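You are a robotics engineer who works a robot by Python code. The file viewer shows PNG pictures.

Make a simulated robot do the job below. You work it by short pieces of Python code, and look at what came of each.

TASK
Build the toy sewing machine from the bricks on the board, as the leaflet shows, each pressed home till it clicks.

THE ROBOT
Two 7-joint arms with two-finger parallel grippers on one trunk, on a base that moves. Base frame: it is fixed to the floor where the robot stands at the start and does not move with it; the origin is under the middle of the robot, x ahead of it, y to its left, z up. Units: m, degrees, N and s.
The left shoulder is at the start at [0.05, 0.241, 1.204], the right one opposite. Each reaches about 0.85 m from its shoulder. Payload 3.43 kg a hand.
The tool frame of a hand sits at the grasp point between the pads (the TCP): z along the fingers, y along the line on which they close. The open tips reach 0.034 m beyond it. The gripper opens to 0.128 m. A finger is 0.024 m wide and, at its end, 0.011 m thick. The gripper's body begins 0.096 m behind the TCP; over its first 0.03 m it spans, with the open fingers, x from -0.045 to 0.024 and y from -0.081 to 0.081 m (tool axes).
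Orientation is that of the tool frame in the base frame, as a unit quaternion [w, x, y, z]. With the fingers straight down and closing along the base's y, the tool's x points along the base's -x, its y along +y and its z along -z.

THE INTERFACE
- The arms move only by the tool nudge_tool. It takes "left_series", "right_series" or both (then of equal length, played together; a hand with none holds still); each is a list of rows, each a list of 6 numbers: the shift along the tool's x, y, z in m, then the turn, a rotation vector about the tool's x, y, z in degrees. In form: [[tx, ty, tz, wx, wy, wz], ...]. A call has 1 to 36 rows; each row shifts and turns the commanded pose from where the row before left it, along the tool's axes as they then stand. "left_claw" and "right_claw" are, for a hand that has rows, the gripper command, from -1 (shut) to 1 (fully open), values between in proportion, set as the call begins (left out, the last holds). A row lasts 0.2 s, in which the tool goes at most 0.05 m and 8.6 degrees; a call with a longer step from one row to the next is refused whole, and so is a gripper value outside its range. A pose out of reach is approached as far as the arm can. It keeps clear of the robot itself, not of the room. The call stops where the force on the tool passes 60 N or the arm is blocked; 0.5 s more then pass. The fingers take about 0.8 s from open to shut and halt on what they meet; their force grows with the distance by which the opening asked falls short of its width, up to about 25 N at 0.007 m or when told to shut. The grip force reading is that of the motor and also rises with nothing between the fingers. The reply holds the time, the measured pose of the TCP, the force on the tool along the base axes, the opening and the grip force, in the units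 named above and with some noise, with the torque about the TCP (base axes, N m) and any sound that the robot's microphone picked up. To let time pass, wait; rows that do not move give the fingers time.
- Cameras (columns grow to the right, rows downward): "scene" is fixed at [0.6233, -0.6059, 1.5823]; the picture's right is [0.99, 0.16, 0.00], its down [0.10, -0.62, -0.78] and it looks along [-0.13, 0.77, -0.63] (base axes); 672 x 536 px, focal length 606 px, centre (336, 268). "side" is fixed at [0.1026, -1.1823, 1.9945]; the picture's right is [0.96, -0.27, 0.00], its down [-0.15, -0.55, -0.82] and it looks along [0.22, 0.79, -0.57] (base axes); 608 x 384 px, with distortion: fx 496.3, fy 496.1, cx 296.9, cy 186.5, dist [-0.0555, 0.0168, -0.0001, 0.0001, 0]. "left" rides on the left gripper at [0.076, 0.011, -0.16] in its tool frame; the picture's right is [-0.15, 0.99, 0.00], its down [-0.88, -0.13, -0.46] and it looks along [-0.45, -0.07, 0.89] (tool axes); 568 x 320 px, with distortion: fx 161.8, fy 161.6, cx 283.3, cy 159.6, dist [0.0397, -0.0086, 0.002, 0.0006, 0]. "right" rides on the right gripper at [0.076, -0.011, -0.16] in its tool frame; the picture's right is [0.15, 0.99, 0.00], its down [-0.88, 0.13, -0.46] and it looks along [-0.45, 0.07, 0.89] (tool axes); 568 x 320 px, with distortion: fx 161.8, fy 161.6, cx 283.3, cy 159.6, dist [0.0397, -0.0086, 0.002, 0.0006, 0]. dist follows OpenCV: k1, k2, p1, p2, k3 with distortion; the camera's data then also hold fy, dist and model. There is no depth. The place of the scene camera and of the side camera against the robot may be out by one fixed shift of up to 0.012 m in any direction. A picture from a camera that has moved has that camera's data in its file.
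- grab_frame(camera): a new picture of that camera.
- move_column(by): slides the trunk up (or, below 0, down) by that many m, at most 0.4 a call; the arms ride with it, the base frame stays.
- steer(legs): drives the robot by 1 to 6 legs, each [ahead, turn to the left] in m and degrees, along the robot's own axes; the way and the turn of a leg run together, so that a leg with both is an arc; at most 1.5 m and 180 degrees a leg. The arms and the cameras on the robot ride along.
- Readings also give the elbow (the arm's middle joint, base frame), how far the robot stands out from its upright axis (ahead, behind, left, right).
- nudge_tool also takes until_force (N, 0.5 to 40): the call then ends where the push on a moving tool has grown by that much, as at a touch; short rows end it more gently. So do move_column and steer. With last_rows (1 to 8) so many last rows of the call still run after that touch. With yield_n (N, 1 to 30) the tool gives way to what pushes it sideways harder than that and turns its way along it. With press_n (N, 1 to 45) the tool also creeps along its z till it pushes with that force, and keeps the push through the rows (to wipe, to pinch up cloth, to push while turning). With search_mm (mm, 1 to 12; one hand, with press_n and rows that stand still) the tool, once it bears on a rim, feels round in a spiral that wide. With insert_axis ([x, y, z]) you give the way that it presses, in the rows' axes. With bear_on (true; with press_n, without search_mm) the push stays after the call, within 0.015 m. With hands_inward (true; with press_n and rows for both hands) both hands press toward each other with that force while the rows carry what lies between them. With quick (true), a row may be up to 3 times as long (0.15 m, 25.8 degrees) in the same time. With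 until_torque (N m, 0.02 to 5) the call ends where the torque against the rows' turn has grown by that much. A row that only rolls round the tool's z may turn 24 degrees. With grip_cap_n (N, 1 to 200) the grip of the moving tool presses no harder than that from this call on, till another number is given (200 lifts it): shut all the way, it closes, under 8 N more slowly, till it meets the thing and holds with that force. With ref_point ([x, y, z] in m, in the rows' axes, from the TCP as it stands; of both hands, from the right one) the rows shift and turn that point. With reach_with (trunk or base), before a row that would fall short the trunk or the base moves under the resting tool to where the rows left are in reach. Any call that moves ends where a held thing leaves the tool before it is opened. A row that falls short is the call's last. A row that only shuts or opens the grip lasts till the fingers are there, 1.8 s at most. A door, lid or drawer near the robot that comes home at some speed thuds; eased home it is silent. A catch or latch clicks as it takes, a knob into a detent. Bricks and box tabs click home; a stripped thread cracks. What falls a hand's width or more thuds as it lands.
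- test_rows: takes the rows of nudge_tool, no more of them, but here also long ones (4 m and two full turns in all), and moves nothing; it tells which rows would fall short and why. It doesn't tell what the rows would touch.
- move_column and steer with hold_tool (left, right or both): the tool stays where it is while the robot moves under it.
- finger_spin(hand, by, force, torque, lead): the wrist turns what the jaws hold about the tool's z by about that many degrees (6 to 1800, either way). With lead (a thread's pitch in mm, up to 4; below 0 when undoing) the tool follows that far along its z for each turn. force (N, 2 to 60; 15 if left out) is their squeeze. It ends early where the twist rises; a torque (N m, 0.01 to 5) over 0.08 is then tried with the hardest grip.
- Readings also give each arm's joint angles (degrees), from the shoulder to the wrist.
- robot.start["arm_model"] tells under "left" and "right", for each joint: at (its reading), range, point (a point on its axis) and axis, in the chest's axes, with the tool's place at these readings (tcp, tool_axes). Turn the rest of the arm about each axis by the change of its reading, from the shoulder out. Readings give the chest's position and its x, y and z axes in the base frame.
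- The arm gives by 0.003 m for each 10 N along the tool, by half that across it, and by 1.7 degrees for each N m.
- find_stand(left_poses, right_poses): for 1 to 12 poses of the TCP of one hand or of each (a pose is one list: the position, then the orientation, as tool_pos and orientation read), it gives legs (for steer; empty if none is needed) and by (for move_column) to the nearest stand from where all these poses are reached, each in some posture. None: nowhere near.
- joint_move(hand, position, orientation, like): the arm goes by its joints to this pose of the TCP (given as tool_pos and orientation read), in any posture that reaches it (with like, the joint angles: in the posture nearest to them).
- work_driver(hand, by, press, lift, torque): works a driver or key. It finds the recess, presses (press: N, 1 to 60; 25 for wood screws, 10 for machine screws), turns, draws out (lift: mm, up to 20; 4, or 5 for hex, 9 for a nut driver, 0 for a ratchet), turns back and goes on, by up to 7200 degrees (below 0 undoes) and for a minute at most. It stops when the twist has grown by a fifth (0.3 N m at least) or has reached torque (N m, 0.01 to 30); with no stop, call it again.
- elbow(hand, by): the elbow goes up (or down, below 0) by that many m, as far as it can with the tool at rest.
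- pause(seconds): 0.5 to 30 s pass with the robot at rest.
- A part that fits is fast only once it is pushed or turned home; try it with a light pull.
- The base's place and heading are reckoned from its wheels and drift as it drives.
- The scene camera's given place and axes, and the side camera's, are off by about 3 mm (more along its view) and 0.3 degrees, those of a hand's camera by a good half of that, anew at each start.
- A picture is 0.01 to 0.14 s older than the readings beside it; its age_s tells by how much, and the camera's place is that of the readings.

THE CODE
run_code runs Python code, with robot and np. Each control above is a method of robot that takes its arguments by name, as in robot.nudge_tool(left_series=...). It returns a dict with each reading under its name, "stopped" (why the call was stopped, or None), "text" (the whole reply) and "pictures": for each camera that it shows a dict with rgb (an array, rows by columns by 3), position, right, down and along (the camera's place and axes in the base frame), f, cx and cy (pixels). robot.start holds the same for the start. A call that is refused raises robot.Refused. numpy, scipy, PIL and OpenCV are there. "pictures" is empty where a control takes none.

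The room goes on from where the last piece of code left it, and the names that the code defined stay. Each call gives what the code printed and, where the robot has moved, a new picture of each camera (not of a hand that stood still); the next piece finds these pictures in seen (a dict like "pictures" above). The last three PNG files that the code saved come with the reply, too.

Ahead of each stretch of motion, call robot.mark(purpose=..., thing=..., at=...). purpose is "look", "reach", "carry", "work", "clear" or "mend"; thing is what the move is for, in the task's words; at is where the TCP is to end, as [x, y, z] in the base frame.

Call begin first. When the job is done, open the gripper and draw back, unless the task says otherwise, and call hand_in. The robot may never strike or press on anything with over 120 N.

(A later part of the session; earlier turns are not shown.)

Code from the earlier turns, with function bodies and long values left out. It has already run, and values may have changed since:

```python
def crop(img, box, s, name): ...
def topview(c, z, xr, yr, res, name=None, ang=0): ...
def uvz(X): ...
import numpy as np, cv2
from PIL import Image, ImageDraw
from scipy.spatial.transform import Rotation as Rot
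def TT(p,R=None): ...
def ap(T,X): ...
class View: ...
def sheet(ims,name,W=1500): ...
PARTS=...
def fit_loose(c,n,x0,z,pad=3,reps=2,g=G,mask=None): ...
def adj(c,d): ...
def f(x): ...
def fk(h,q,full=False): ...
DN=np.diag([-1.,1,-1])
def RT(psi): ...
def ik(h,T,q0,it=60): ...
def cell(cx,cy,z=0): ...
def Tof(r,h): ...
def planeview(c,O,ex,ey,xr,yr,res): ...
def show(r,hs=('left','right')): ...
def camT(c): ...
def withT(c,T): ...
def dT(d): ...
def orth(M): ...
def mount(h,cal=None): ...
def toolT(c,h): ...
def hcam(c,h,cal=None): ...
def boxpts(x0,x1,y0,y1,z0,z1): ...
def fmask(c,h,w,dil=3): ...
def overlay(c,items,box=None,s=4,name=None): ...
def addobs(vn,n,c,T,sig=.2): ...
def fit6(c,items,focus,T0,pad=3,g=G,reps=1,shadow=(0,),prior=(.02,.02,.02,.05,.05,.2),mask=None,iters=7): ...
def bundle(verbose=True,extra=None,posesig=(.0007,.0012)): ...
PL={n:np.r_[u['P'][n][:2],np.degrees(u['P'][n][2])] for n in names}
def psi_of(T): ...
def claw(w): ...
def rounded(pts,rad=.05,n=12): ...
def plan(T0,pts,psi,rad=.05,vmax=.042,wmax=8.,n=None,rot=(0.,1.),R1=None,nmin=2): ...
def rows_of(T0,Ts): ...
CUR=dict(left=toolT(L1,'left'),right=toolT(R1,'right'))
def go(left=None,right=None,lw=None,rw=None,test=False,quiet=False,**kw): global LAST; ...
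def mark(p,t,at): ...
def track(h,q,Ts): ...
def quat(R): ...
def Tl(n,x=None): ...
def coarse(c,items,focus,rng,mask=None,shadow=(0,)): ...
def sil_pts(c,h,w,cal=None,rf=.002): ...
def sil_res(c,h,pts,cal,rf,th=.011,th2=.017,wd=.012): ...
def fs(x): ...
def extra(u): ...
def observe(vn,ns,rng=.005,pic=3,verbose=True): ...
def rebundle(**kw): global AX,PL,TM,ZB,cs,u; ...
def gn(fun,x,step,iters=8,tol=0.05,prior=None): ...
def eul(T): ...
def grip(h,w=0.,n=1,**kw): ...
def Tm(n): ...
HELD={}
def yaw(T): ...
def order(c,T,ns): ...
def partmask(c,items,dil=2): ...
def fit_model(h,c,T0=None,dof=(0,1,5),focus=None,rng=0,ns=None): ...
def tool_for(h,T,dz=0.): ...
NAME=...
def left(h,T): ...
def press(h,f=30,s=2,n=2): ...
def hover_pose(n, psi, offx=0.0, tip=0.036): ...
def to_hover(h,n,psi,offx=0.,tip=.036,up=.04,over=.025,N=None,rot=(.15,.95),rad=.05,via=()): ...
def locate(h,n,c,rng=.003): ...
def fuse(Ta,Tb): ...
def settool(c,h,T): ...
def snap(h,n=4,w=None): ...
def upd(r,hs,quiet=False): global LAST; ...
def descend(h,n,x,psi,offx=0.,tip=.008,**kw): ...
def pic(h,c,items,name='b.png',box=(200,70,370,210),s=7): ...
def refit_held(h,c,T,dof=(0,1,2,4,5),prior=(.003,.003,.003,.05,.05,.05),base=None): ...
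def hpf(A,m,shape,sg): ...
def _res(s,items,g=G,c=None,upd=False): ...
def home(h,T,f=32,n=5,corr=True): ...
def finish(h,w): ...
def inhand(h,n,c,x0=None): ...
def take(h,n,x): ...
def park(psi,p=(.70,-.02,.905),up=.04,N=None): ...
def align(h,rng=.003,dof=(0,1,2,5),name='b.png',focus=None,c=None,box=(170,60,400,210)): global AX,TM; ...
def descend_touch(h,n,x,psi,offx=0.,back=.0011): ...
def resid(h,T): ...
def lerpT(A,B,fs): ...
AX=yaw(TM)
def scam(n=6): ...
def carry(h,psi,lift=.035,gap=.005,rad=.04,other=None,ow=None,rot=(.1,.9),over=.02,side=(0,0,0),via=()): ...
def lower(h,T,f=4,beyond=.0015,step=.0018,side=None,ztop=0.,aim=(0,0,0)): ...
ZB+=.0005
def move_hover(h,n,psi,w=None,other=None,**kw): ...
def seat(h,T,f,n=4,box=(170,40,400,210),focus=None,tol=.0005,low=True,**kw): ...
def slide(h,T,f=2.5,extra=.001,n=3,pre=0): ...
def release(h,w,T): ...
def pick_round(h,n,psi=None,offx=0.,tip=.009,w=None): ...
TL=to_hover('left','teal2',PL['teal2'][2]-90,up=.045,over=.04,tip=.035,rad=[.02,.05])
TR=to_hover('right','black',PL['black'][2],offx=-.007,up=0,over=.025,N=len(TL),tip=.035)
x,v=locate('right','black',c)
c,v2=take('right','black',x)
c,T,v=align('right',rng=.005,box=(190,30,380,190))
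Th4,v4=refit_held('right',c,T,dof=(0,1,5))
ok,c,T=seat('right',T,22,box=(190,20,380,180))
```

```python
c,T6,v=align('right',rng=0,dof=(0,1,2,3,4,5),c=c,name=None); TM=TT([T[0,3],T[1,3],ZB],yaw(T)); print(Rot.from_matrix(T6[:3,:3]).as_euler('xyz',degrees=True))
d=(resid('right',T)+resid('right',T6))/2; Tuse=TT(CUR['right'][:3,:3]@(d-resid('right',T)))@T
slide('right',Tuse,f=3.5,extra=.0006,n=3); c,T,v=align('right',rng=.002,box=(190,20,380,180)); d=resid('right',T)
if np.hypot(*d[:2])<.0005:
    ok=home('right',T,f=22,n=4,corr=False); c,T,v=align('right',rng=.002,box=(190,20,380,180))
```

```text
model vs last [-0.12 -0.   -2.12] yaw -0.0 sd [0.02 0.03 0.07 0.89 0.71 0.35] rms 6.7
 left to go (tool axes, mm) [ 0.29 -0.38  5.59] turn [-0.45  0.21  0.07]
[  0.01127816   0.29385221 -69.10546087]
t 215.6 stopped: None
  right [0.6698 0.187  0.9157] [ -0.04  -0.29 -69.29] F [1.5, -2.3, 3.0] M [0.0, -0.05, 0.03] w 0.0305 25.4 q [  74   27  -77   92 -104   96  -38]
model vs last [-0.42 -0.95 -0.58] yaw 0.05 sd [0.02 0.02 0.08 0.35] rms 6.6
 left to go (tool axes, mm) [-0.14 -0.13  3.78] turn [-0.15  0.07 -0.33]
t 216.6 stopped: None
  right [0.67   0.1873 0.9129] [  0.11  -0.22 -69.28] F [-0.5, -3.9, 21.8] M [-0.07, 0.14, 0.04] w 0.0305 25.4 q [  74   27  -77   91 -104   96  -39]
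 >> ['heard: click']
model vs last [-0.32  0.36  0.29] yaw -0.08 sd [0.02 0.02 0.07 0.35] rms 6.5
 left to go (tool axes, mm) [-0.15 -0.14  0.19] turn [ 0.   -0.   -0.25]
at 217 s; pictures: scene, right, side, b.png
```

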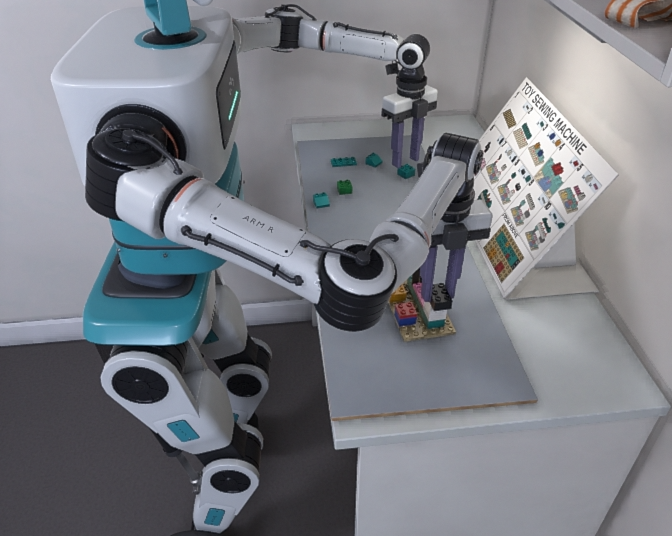

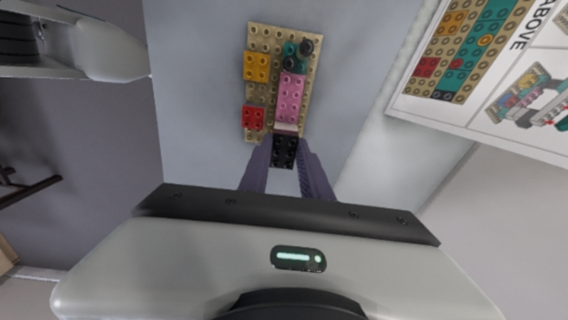

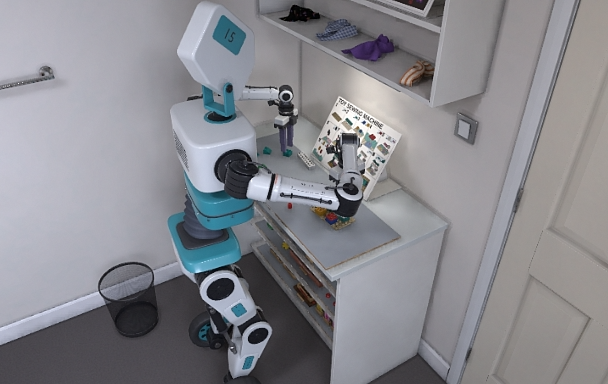

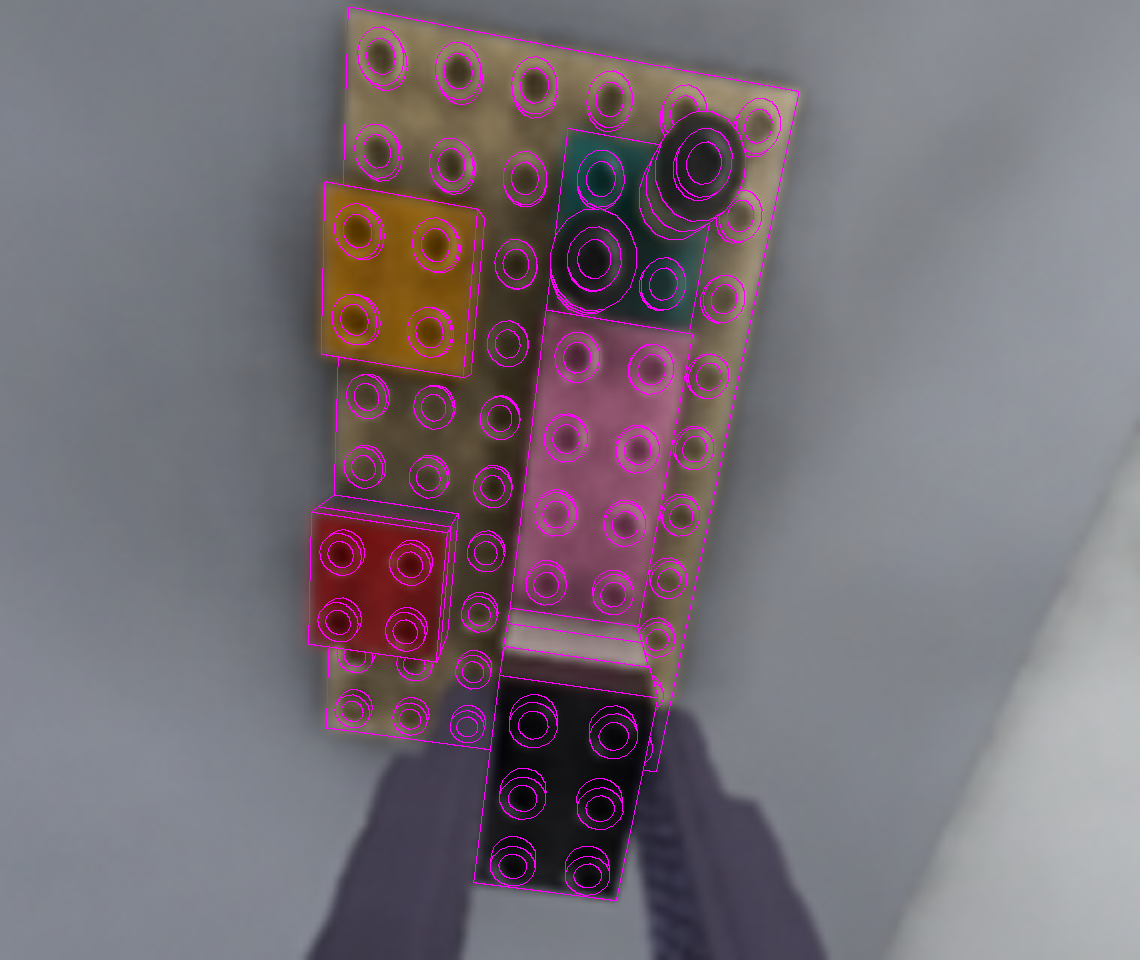

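```python
finish('right',.046)
p0=CUR['right'][:3,3]; TRp=plan(CUR['right'],[p0+[0,0,.04],(.49,-.15,.97)],-30,rad=.018,rot=(.25,1))
assert 'every row' in go(None,TRp,test=True)
c=snap('left'); x,v=locate('left','teal2',c); assert v.rms<14
descend('left','teal2',x,x[2]-90,tip=.007,right=TRp)
c,v2=take('left','teal2',x); sheet([v.pic(5),v2.pic(5)],'a.png')
carry('left',AX,lift=.08,over=.014,rad=[.045,.028])
c,T,v=align('left',rng=.005,box=(200,80,370,210))
Th4,v4=refit_held('left',c,T,dof=(0,1,5)); sheet([v4.pic(6)],'c.png')
```

```text
t 217.4 stopped: None
  right [0.6698 0.1874 0.913 ] [  0.06  -0.17 -69.34] F [0.2, -0.3, 2.1] M [0.05, -0.13, -0.01] w 0.0305 25.0 q [  74   27  -77   92 -104   96  -38]
t 218.1 stopped: None
  right [0.6696 0.1872 0.913 ] [  0.05  -0.17 -69.36] F [-0.6, 1.4, 0.4] M [-0.03, -0.02, 0.03] w 0.0453 0.1 q [  74   27  -77   92 -104   96  -38]
13 rows: every row is in reach
located teal2 [ 0.5815  0.7089 45.3544] vs [ 0.2 -0.   0.6] rms 11.2
t 221.1 stopped: None
  left [0.5813 0.7089 0.8493] [ -0.01  -0.36 -44.89] F [-0.1, -0.7, -0.3] M [-0.03, 0.01, 0.02] w 0.0456 0.1 q [ 60  62 -68  83  77 -84 -35]
  right [ 0.492  -0.1495  0.9689] [  0.14   0.25 -29.9 ] F [1.6, 0.4, 0.6] M [0.01, 0.01, 0.03] w 0.0453 0.0 q [  69  108  -71  137  -86   84 -111]
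  aim [0.5815 0.7089 0.8493]
t 222.2 stopped: None
  left [0.5812 0.7089 0.8493] [ -0.    -0.36 -44.89] F [0.2, 0.1, 0.5] M [0.03, 0.01, -0.02] w 0.0303 25.4 q [ 60  62 -68  84  77 -84 -35]
in hand teal2 [-0.16 -0.07 41.99] yaw seen 0.35 rms 12.3
18 rows: every row is in reach
t 226.2 stopped: None
  left [0.6377 0.2793 0.921 ] [ -0.34  -0.19 -68.51] F [1.0, 0.0, 0.0] M [-0.05, 0.0, -0.01] w 0.0303 24.9 q [ 72   7 -75  81  71 -99  -8]
  aim [0.6352 0.2785 0.9229] -68.93
model vs last [-1.74 -0.51  1.76] yaw -0.2 sd [0.05 0.04 0.13 0.71] rms 10.3
 left to go (tool axes, mm) [ 1.93 -2.92  5.96] turn [-0.33 -0.17  0.62]
held [ 0.19  0.04 41.99] rot [ 0.36 -0.01 90.18] sd [0.06 0.05 3.58] 9.8
at 226 s; pictures: scene, right, left, side, a.png, b.png, c.png
```

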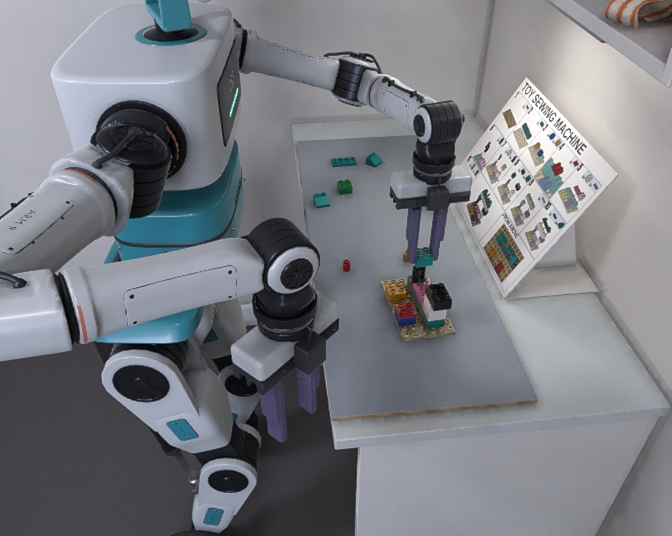

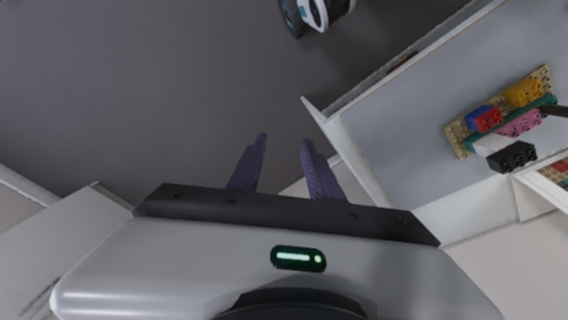

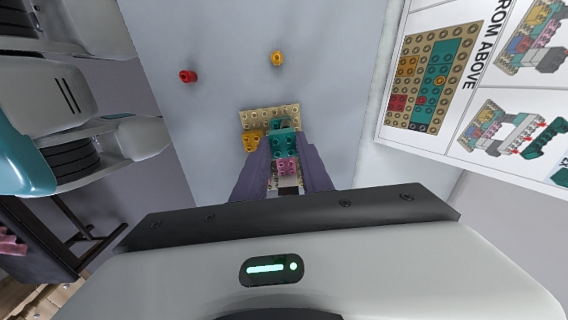

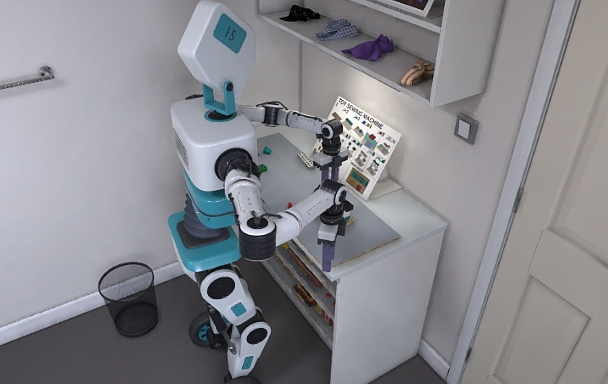

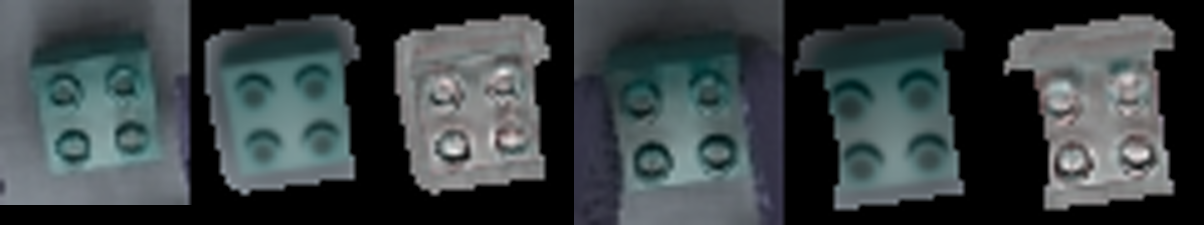

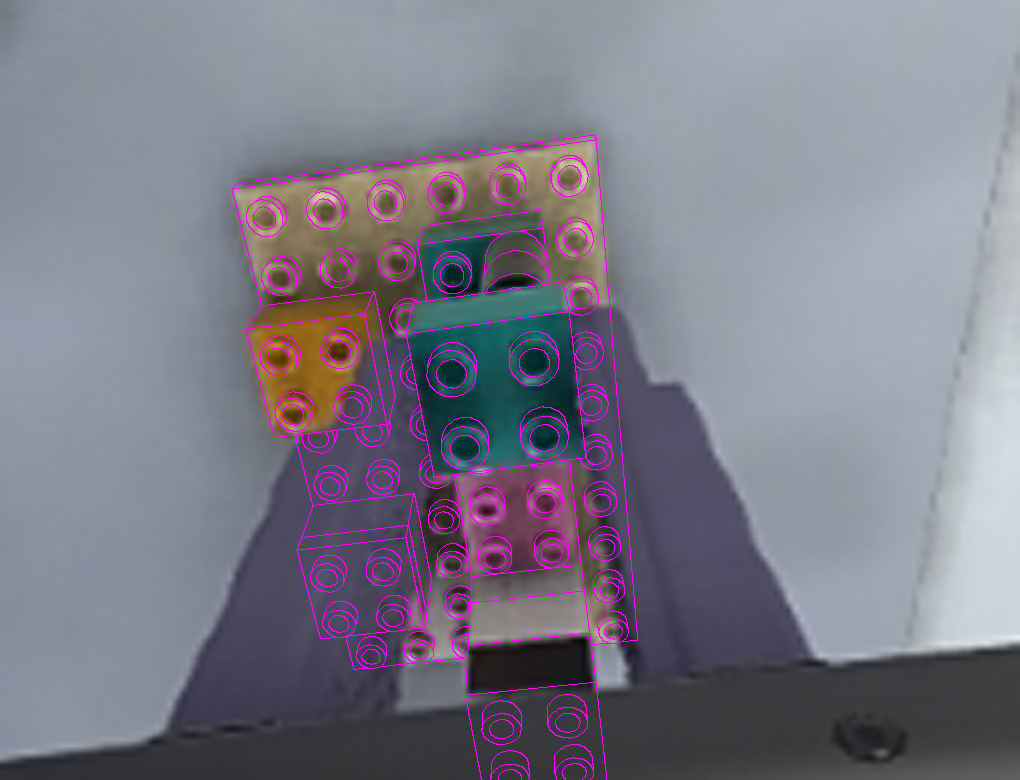

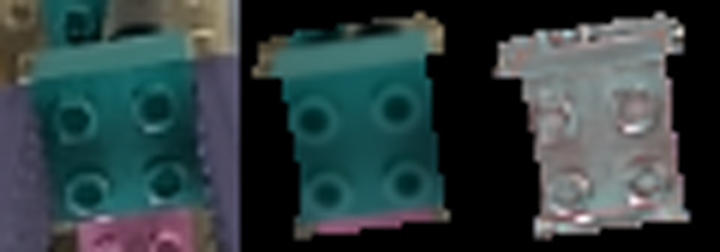

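```python
def slide(h,T,f=3.,extra=.0007,n=3,pre=0):
    D=np.linalg.inv(CUR[h])@tool_for(h,T); rv=np.degrees(Rot.from_matrix(D[:3,:3]).as_rotvec()); d=D[:2,3]; d=d*(1+extra/np.linalg.norm(d))
    rows=[[0.]*6]*pre+[[float(d[0]/n),float(d[1]/n),0,0,0,float(rv[2]/n) if PARTS[HELD[h][0]][0]!='round' else 0.]]*n
    r=robot.nudge_tool(**{h+'_series':rows},press_n=f); upd(r,[h]); return r
HELD['left'][1][0,3]=.00015
ok,c,T=seat('left',T,20,box=(200,80,370,210))
```

```text
t 228.2 stopped: stopped in row 7 (left hand): the force on the tool changed by as much as was asked; the c
  left [0.6342 0.2796 0.9168] [  0.28  -0.34 -69.45] F [-0.3, -0.2, 0.9] M [0.03, 0.02, 0.06] w 0.0303 24.8 q [ 72   8 -75  83  70 -99  -8]
model vs last [-0.29  0.03  1.31] yaw -0.03 sd [0.06 0.05 0.14 0.73] rms 9.9
 left to go (tool axes, mm) [0.37 0.27 2.22] turn [ 0.28 -0.02 -0.29]
t 229.2 stopped: None
  left [0.6342 0.2786 0.9136] [  0.31  -0.43 -69.55] F [-1.1, 1.9, 19.6] M [0.1, 0.21, -0.01] w 0.0303 25.4 q [ 71   8 -76  82  70 -98  -9]
 >> ['heard: click']
model vs last [ 0.95 -0.42  0.72] yaw 0.04 sd [0.06 0.05 0.14 0.72] rms 9.9
 left to go (tool axes, mm) [ 0.28  0.17 -0.39] turn [ 0.31  0.07 -0.43]
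at 229 s; pictures: scene, left, side, b.png
```

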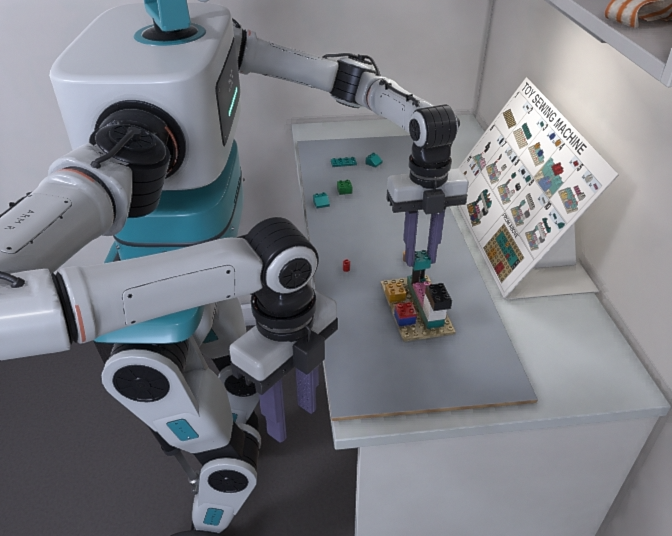

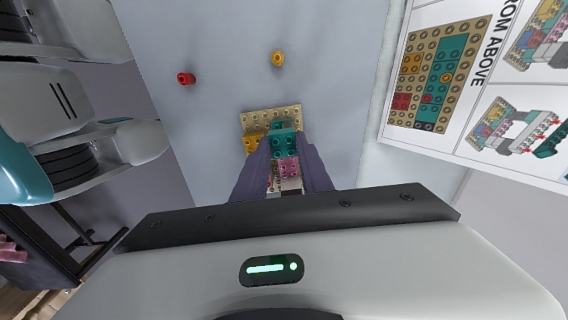

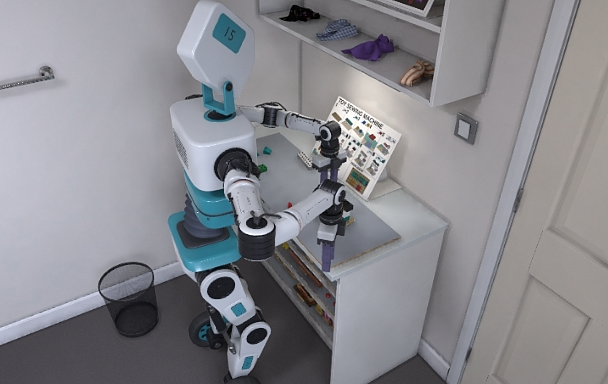

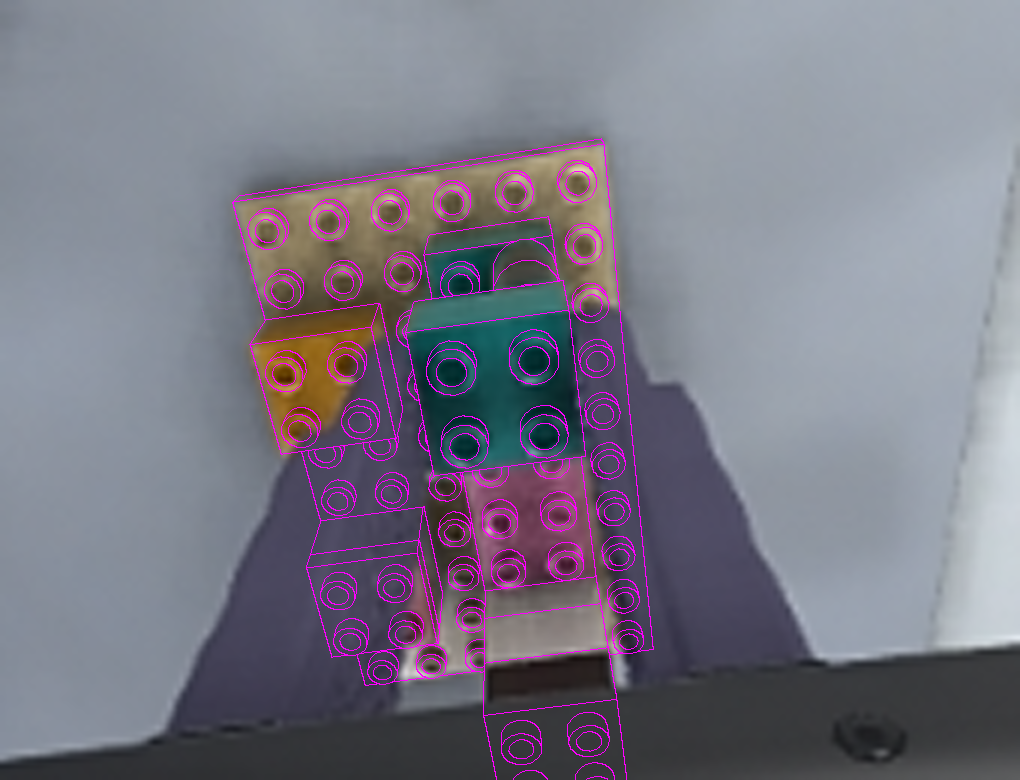

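```python
finish('left',.044)
move_hover('left','long',PL['long'][2],up=.035,over=.04,tip=.035,rad=[.016,.05])
c=snap('left'); x,v=locate('left','long',c); sheet([v.pic(4)],'a.png')
im=topview(hcam(c,'left'),ZB,(.72,.90),(.32,.55),.0002,None,15.7)
for uu in np.arange(.72,.9,.02): cv2.line(im,(0,int((.9-uu)/.0002)),(30,int((.9-uu)/.0002)),(255,0,0)); cv2.putText(im,'%.2f'%uu,(32,int((.9-uu)/.0002)),0,.5,(255,0,0))
Image.fromarray(im).save('b.png'); print(uvz([*x[:2],0]))
```

```text
t 229.9 stopped: None
  left [0.6342 0.2785 0.9137] [  0.18  -0.31 -69.55] F [-0.5, 0.5, 1.5] M [0.0, -0.02, -0.01] w 0.0303 25.3 q [ 71   8 -75  83  70 -99  -9]
t 231.0 stopped: None
  left [0.6344 0.2793 0.915 ] [  0.18  -0.35 -69.54] F [1.1, 1.0, 0.2] M [0.0, 0.01, 0.0] w 0.0437 0.1 q [ 72   8 -75  83  70 -99  -8]
13 rows: every row is in reach
t 234.0 stopped: None
  left [0.6431 0.6225 0.8766] [ -0.27   0.13 -81.09] F [-1.0, 0.2, 0.1] M [0.0, -0.01, -0.01] w 0.0437 0.0 q [ 66  47 -69  79  74 -90 -62]
  aim [0.6446 0.6213 0.8773]
located long [  0.6438   0.6221 -81.7227] vs [-0.8  0.8 -0.2] rms 14.4
[0.788 0.425 0.   ]
at 234 s; pictures: scene, left, side, a.png, b.png
```

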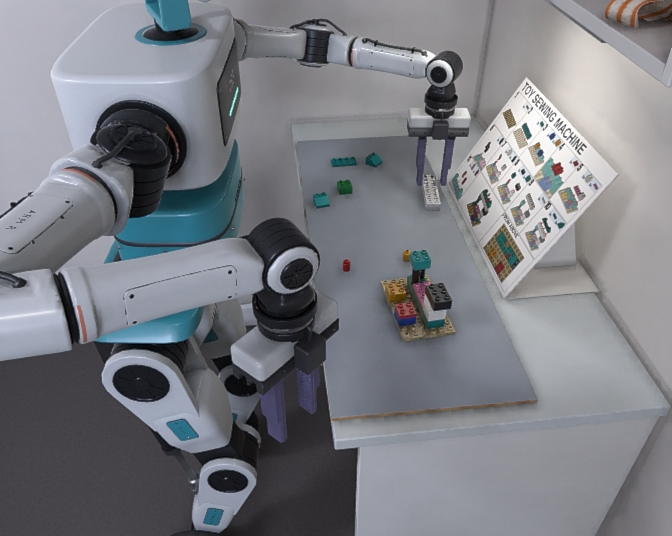

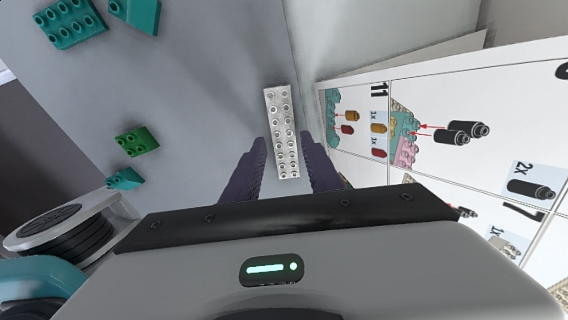

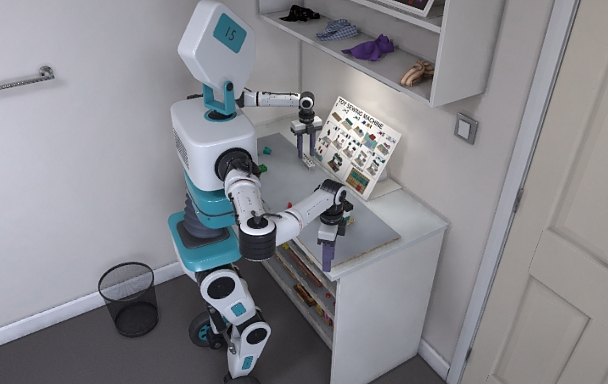

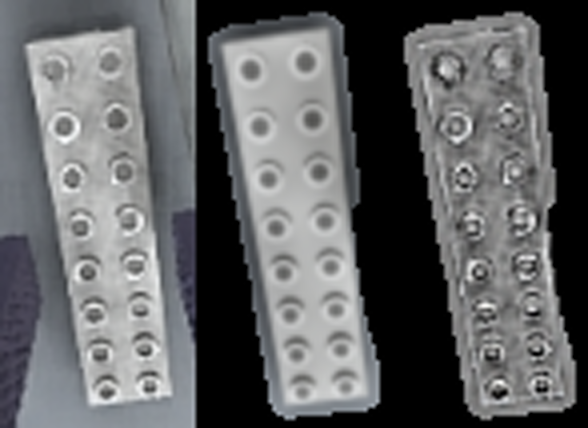

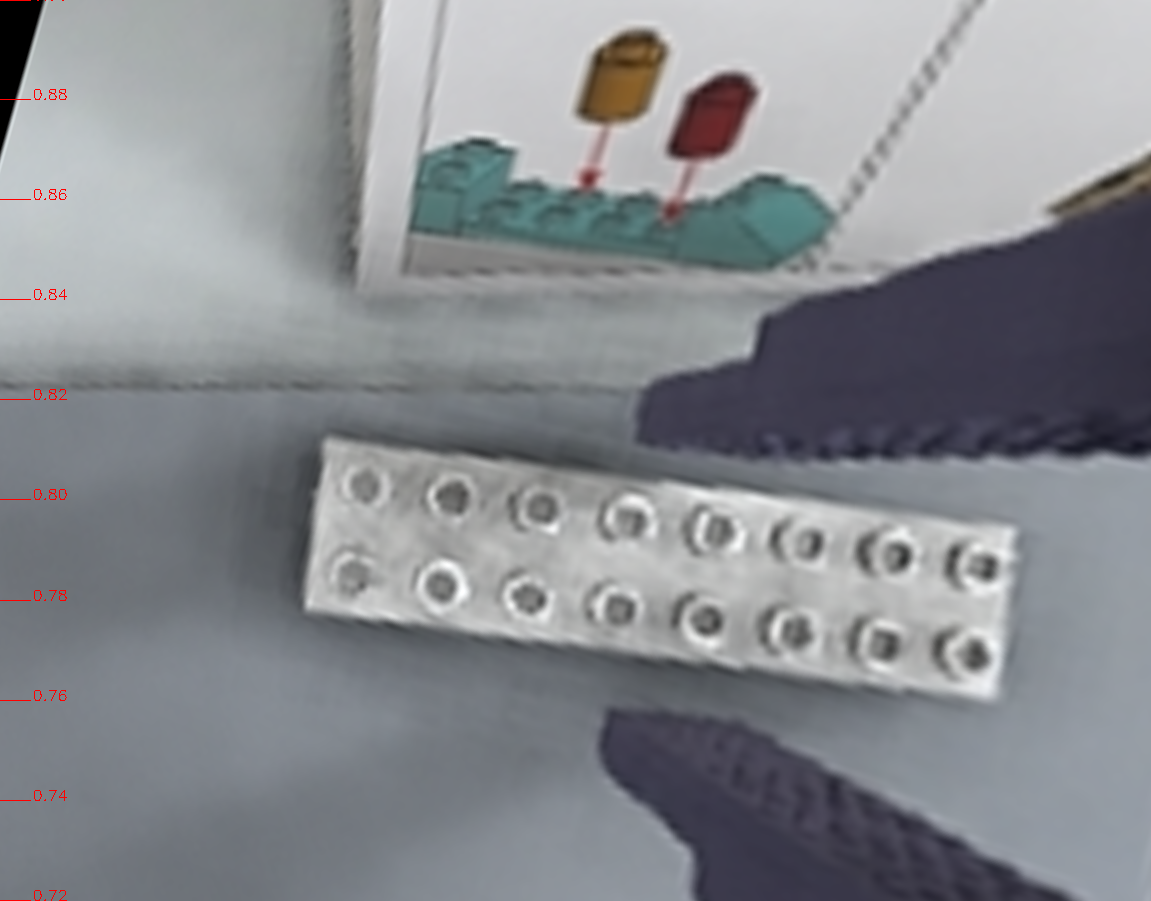

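```python
import inspect
descend('left','long',x,x[2],tip=.007)
c0=snap('left'); x0,v0=locate('left','long',c0,rng=.002)
c,v2=take('left','long',x0)
sheet([v0.pic(4),v2.pic(4)],'a.png')
print('before closing',(ap(np.linalg.inv(c0['tool']),[*x0[:2],ZB])*1000).round(2), x0[2]-psi_of(c0['tool']))
print(HELD['left'][1].round(4))
```

```text
t 235.1 stopped: None
  left [0.6434 0.6208 0.8504] [  0.34   0.18 -82.  ] F [-0.5, 0.0, -0.3] M [0.03, 0.01, 0.01] w 0.0437 0.2 q [ 64  46 -70  78  72 -87 -63]
  aim [0.6438 0.6221 0.8493]
located long [  0.6438   0.6222 -81.6746] vs [-0.9  0.9 -0.2] rms 14.4
t 236.1 stopped: None
  left [0.6434 0.6207 0.8502] [  0.34   0.18 -82.09] F [-0.6, 0.0, 0.2] M [0.0, -0.03, -0.01] w 0.0309 25.2 q [ 64  46 -70  78  72 -87 -63]
in hand long [ 1.12 -0.19 42.86] yaw seen 0.31 rms 15.4
before closing [ 1.13  0.34 43.07] 0.3246400932408591
[[-1.     -0.0035  0.0031  0.0011]
 [-0.0035  1.      0.006  -0.0001]
 [-0.0031  0.006  -1.      0.0429]
 [ 0.      0.      0.      1.    ]]
at 236 s; pictures: scene, left, side, a.png
```

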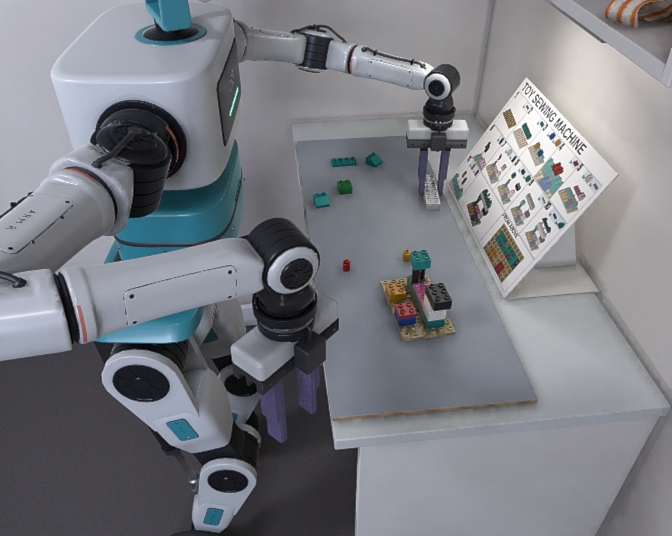

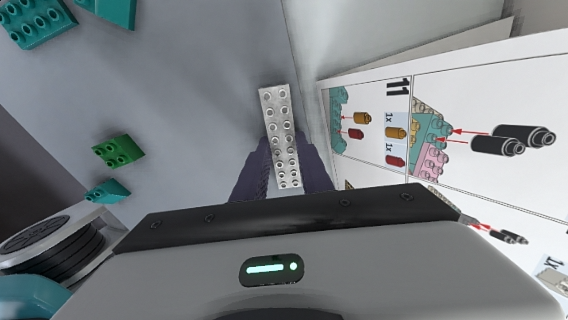

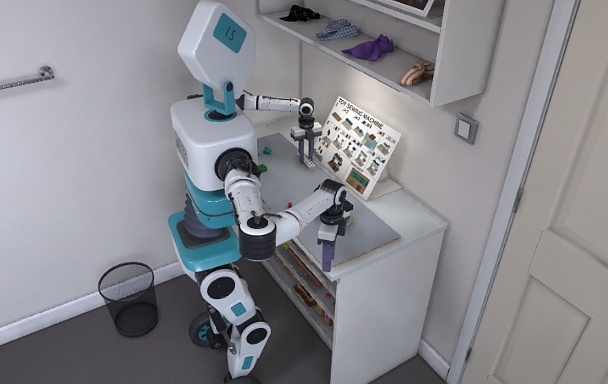

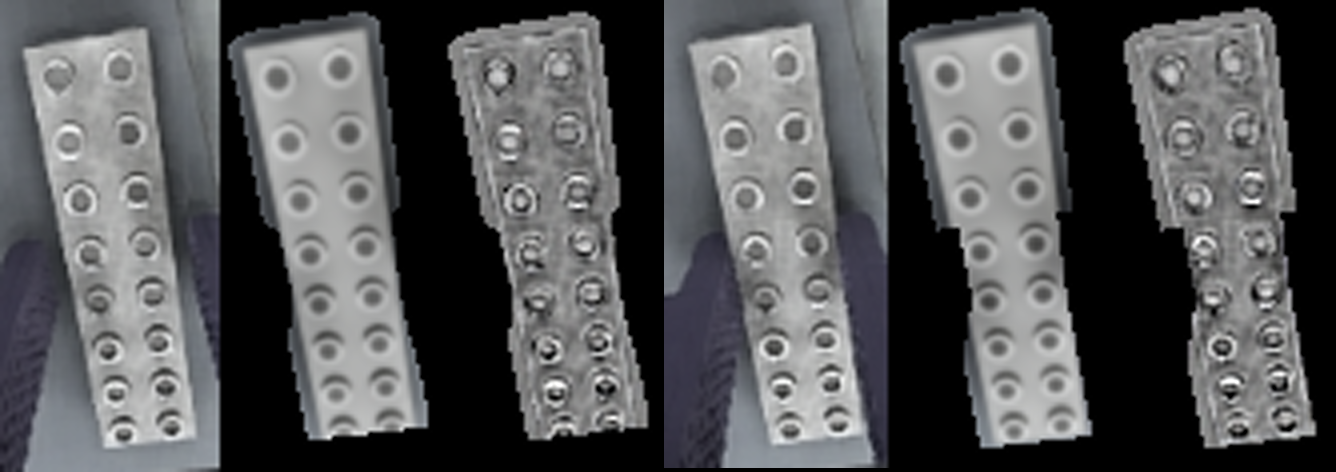

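```python
r=carry('left',AX,lift=.108,gap=.007,over=.014,rad=[.045,.025])
c,T,v=align('left',rng=.005,box=(170,30,400,210))
```

```text
17 rows: every row is in reach
t 239.9 stopped: None
  left [0.6528 0.233  0.9443] [  0.12   0.07 -69.1 ] F [1.1, -0.9, 0.5] M [0.01, -0.01, 0.01] w 0.0309 25.3 q [  76   -2  -74   71   71 -100   -9]
  aim [0.6514 0.2327 0.945 ] -69.12
model vs last [ 0.27 -0.43 -0.91] yaw 0.03 sd [0.03 0.05 0.15 0.7 ] rms 9.1
 left to go (tool axes, mm) [-0.12 -1.79 11.82] turn [-0.23  0.11 -0.01]
at 240 s; pictures: scene, left, side, b.png
```

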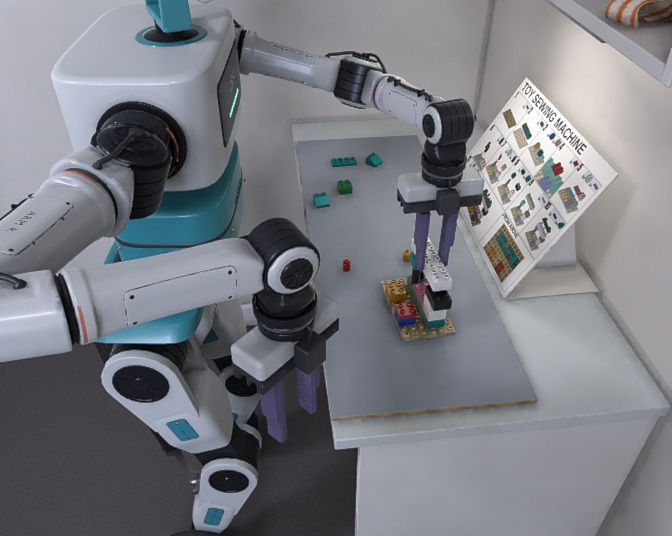

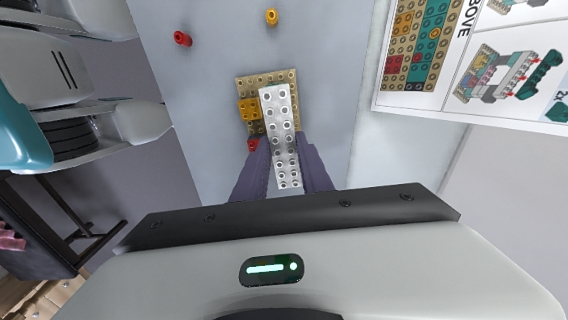

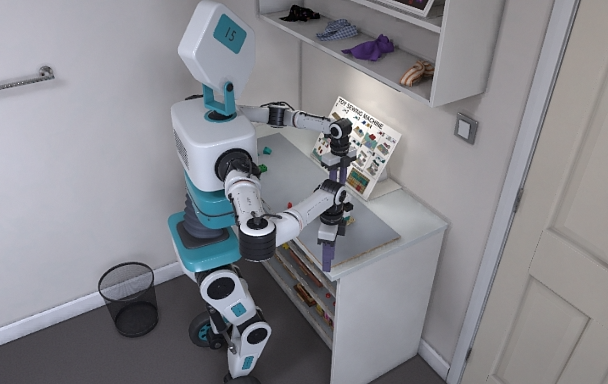

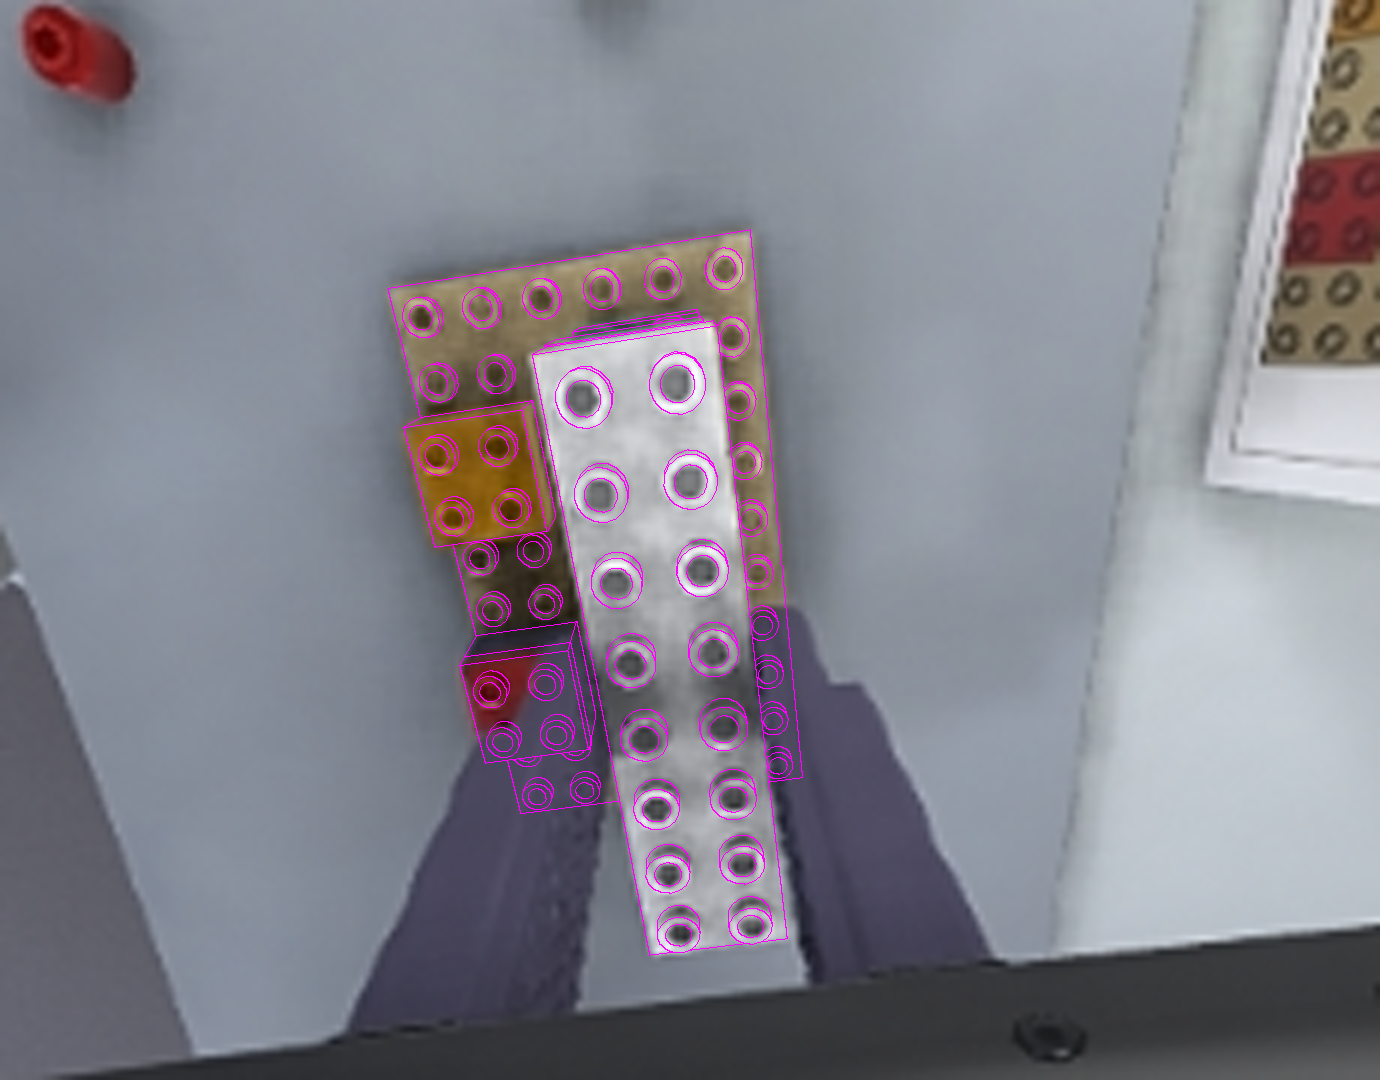

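```python
print('held now',(HELD['left'][1][:3,3]*1000).round(2),Rot.from_matrix(DN@HELD['left'][1][:3,:3]).as_euler('xyz',degrees=True).round(2))
Th4,v4=refit_held('left',c,T,dof=(0,1,5))
Th5,v5=refit_held('left',c,T,dof=(0,1,2,4,5))
for Th in (Th4,Th5):
    n_,Th_,a_=HELD['left']; HELD['left']=(n_,Th,a_); left('left',T); HELD['left']=(n_,Th_,a_)
T3,v3=fit_model('left',c,TM.copy(),rng=.002,dof=(0,1,5)); left('left',T3)
S=scam(); crop(S['rgb'],(370,220,470,350),8,'a.png')
```

```text
held now [ 1.12 -0.13 42.86] [-0.34 -0.18 -0.2 ]
held [ 1.29 -0.21 42.86] rot [-0.34 -0.18  0.24] sd [0.02 0.02 0.51] 14.4
held [ 1.27 -0.21 42.77] rot [-0.34 -0.34  0.24] sd [0.07 0.02 0.11 1.81 0.51] 14.4
 left to go (tool axes, mm) [-0.29 -1.72 11.82] turn [-0.23  0.11  0.42]
 left to go (tool axes, mm) [-0.39 -1.73 11.92] turn [-0.23  0.27  0.43]
model vs last [-0.06  0.06  0.  ] yaw -0.03 sd [0.03 0.04 0.7 ] rms 9.2
 left to go (tool axes, mm) [-0.06 -1.73 10.91] turn [-0.23  0.11  0.01]
at 240 s; pictures: a.png
```

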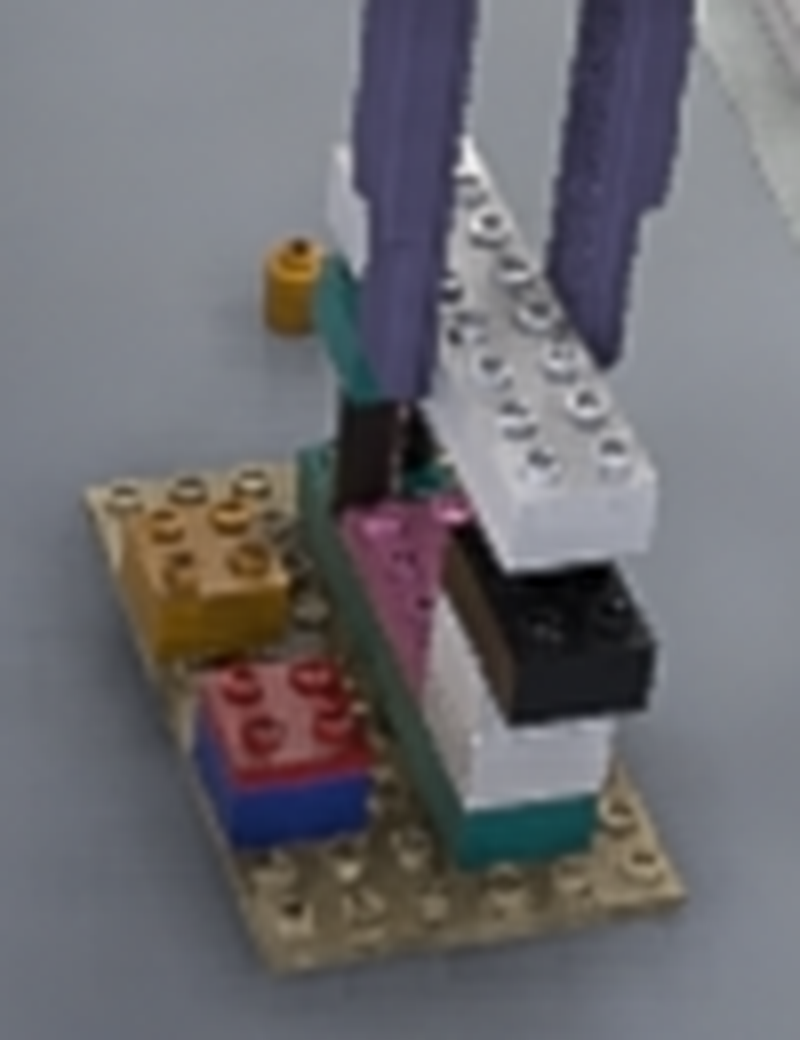

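```python
n_,Th_,a_=HELD['left']; HELD['left']=(n_,Th4,a_)
lower('left',T)
c,T,v=align('left',rng=.003,box=(170,30,400,210))
Th5,v5=refit_held('left',c,T,dof=(0,1,2,4,5))
S=scam(); crop(S['rgb'],(370,220,470,350),8,'a.png')
```

```text
t 241.7 stopped: stopped in row 7 (left hand): the force on the tool changed by as much as was asked; the c
  left [0.6512 0.2328 0.9371] [  0.6    0.12 -69.59] F [-0.3, 0.5, 0.2] M [0.06, 0.01, 0.0] w 0.0309 25.4 q [  75   -2  -75   72   70 -100   -9]
model vs last [-0.85  0.29  0.35] yaw -0.02 sd [0.03 0.05 0.15 0.71] rms 9.5
 left to go (tool axes, mm) [0.17 0.09 3.36] turn [ 0.26  0.05 -0.04]
held [ 1.26 -0.2  42.77] rot [-0.34 -0.4   0.25] sd [0.07 0.02 0.11 1.82 0.51] 14.8
at 242 s; pictures: scene, left, side, b.png, a.png
```

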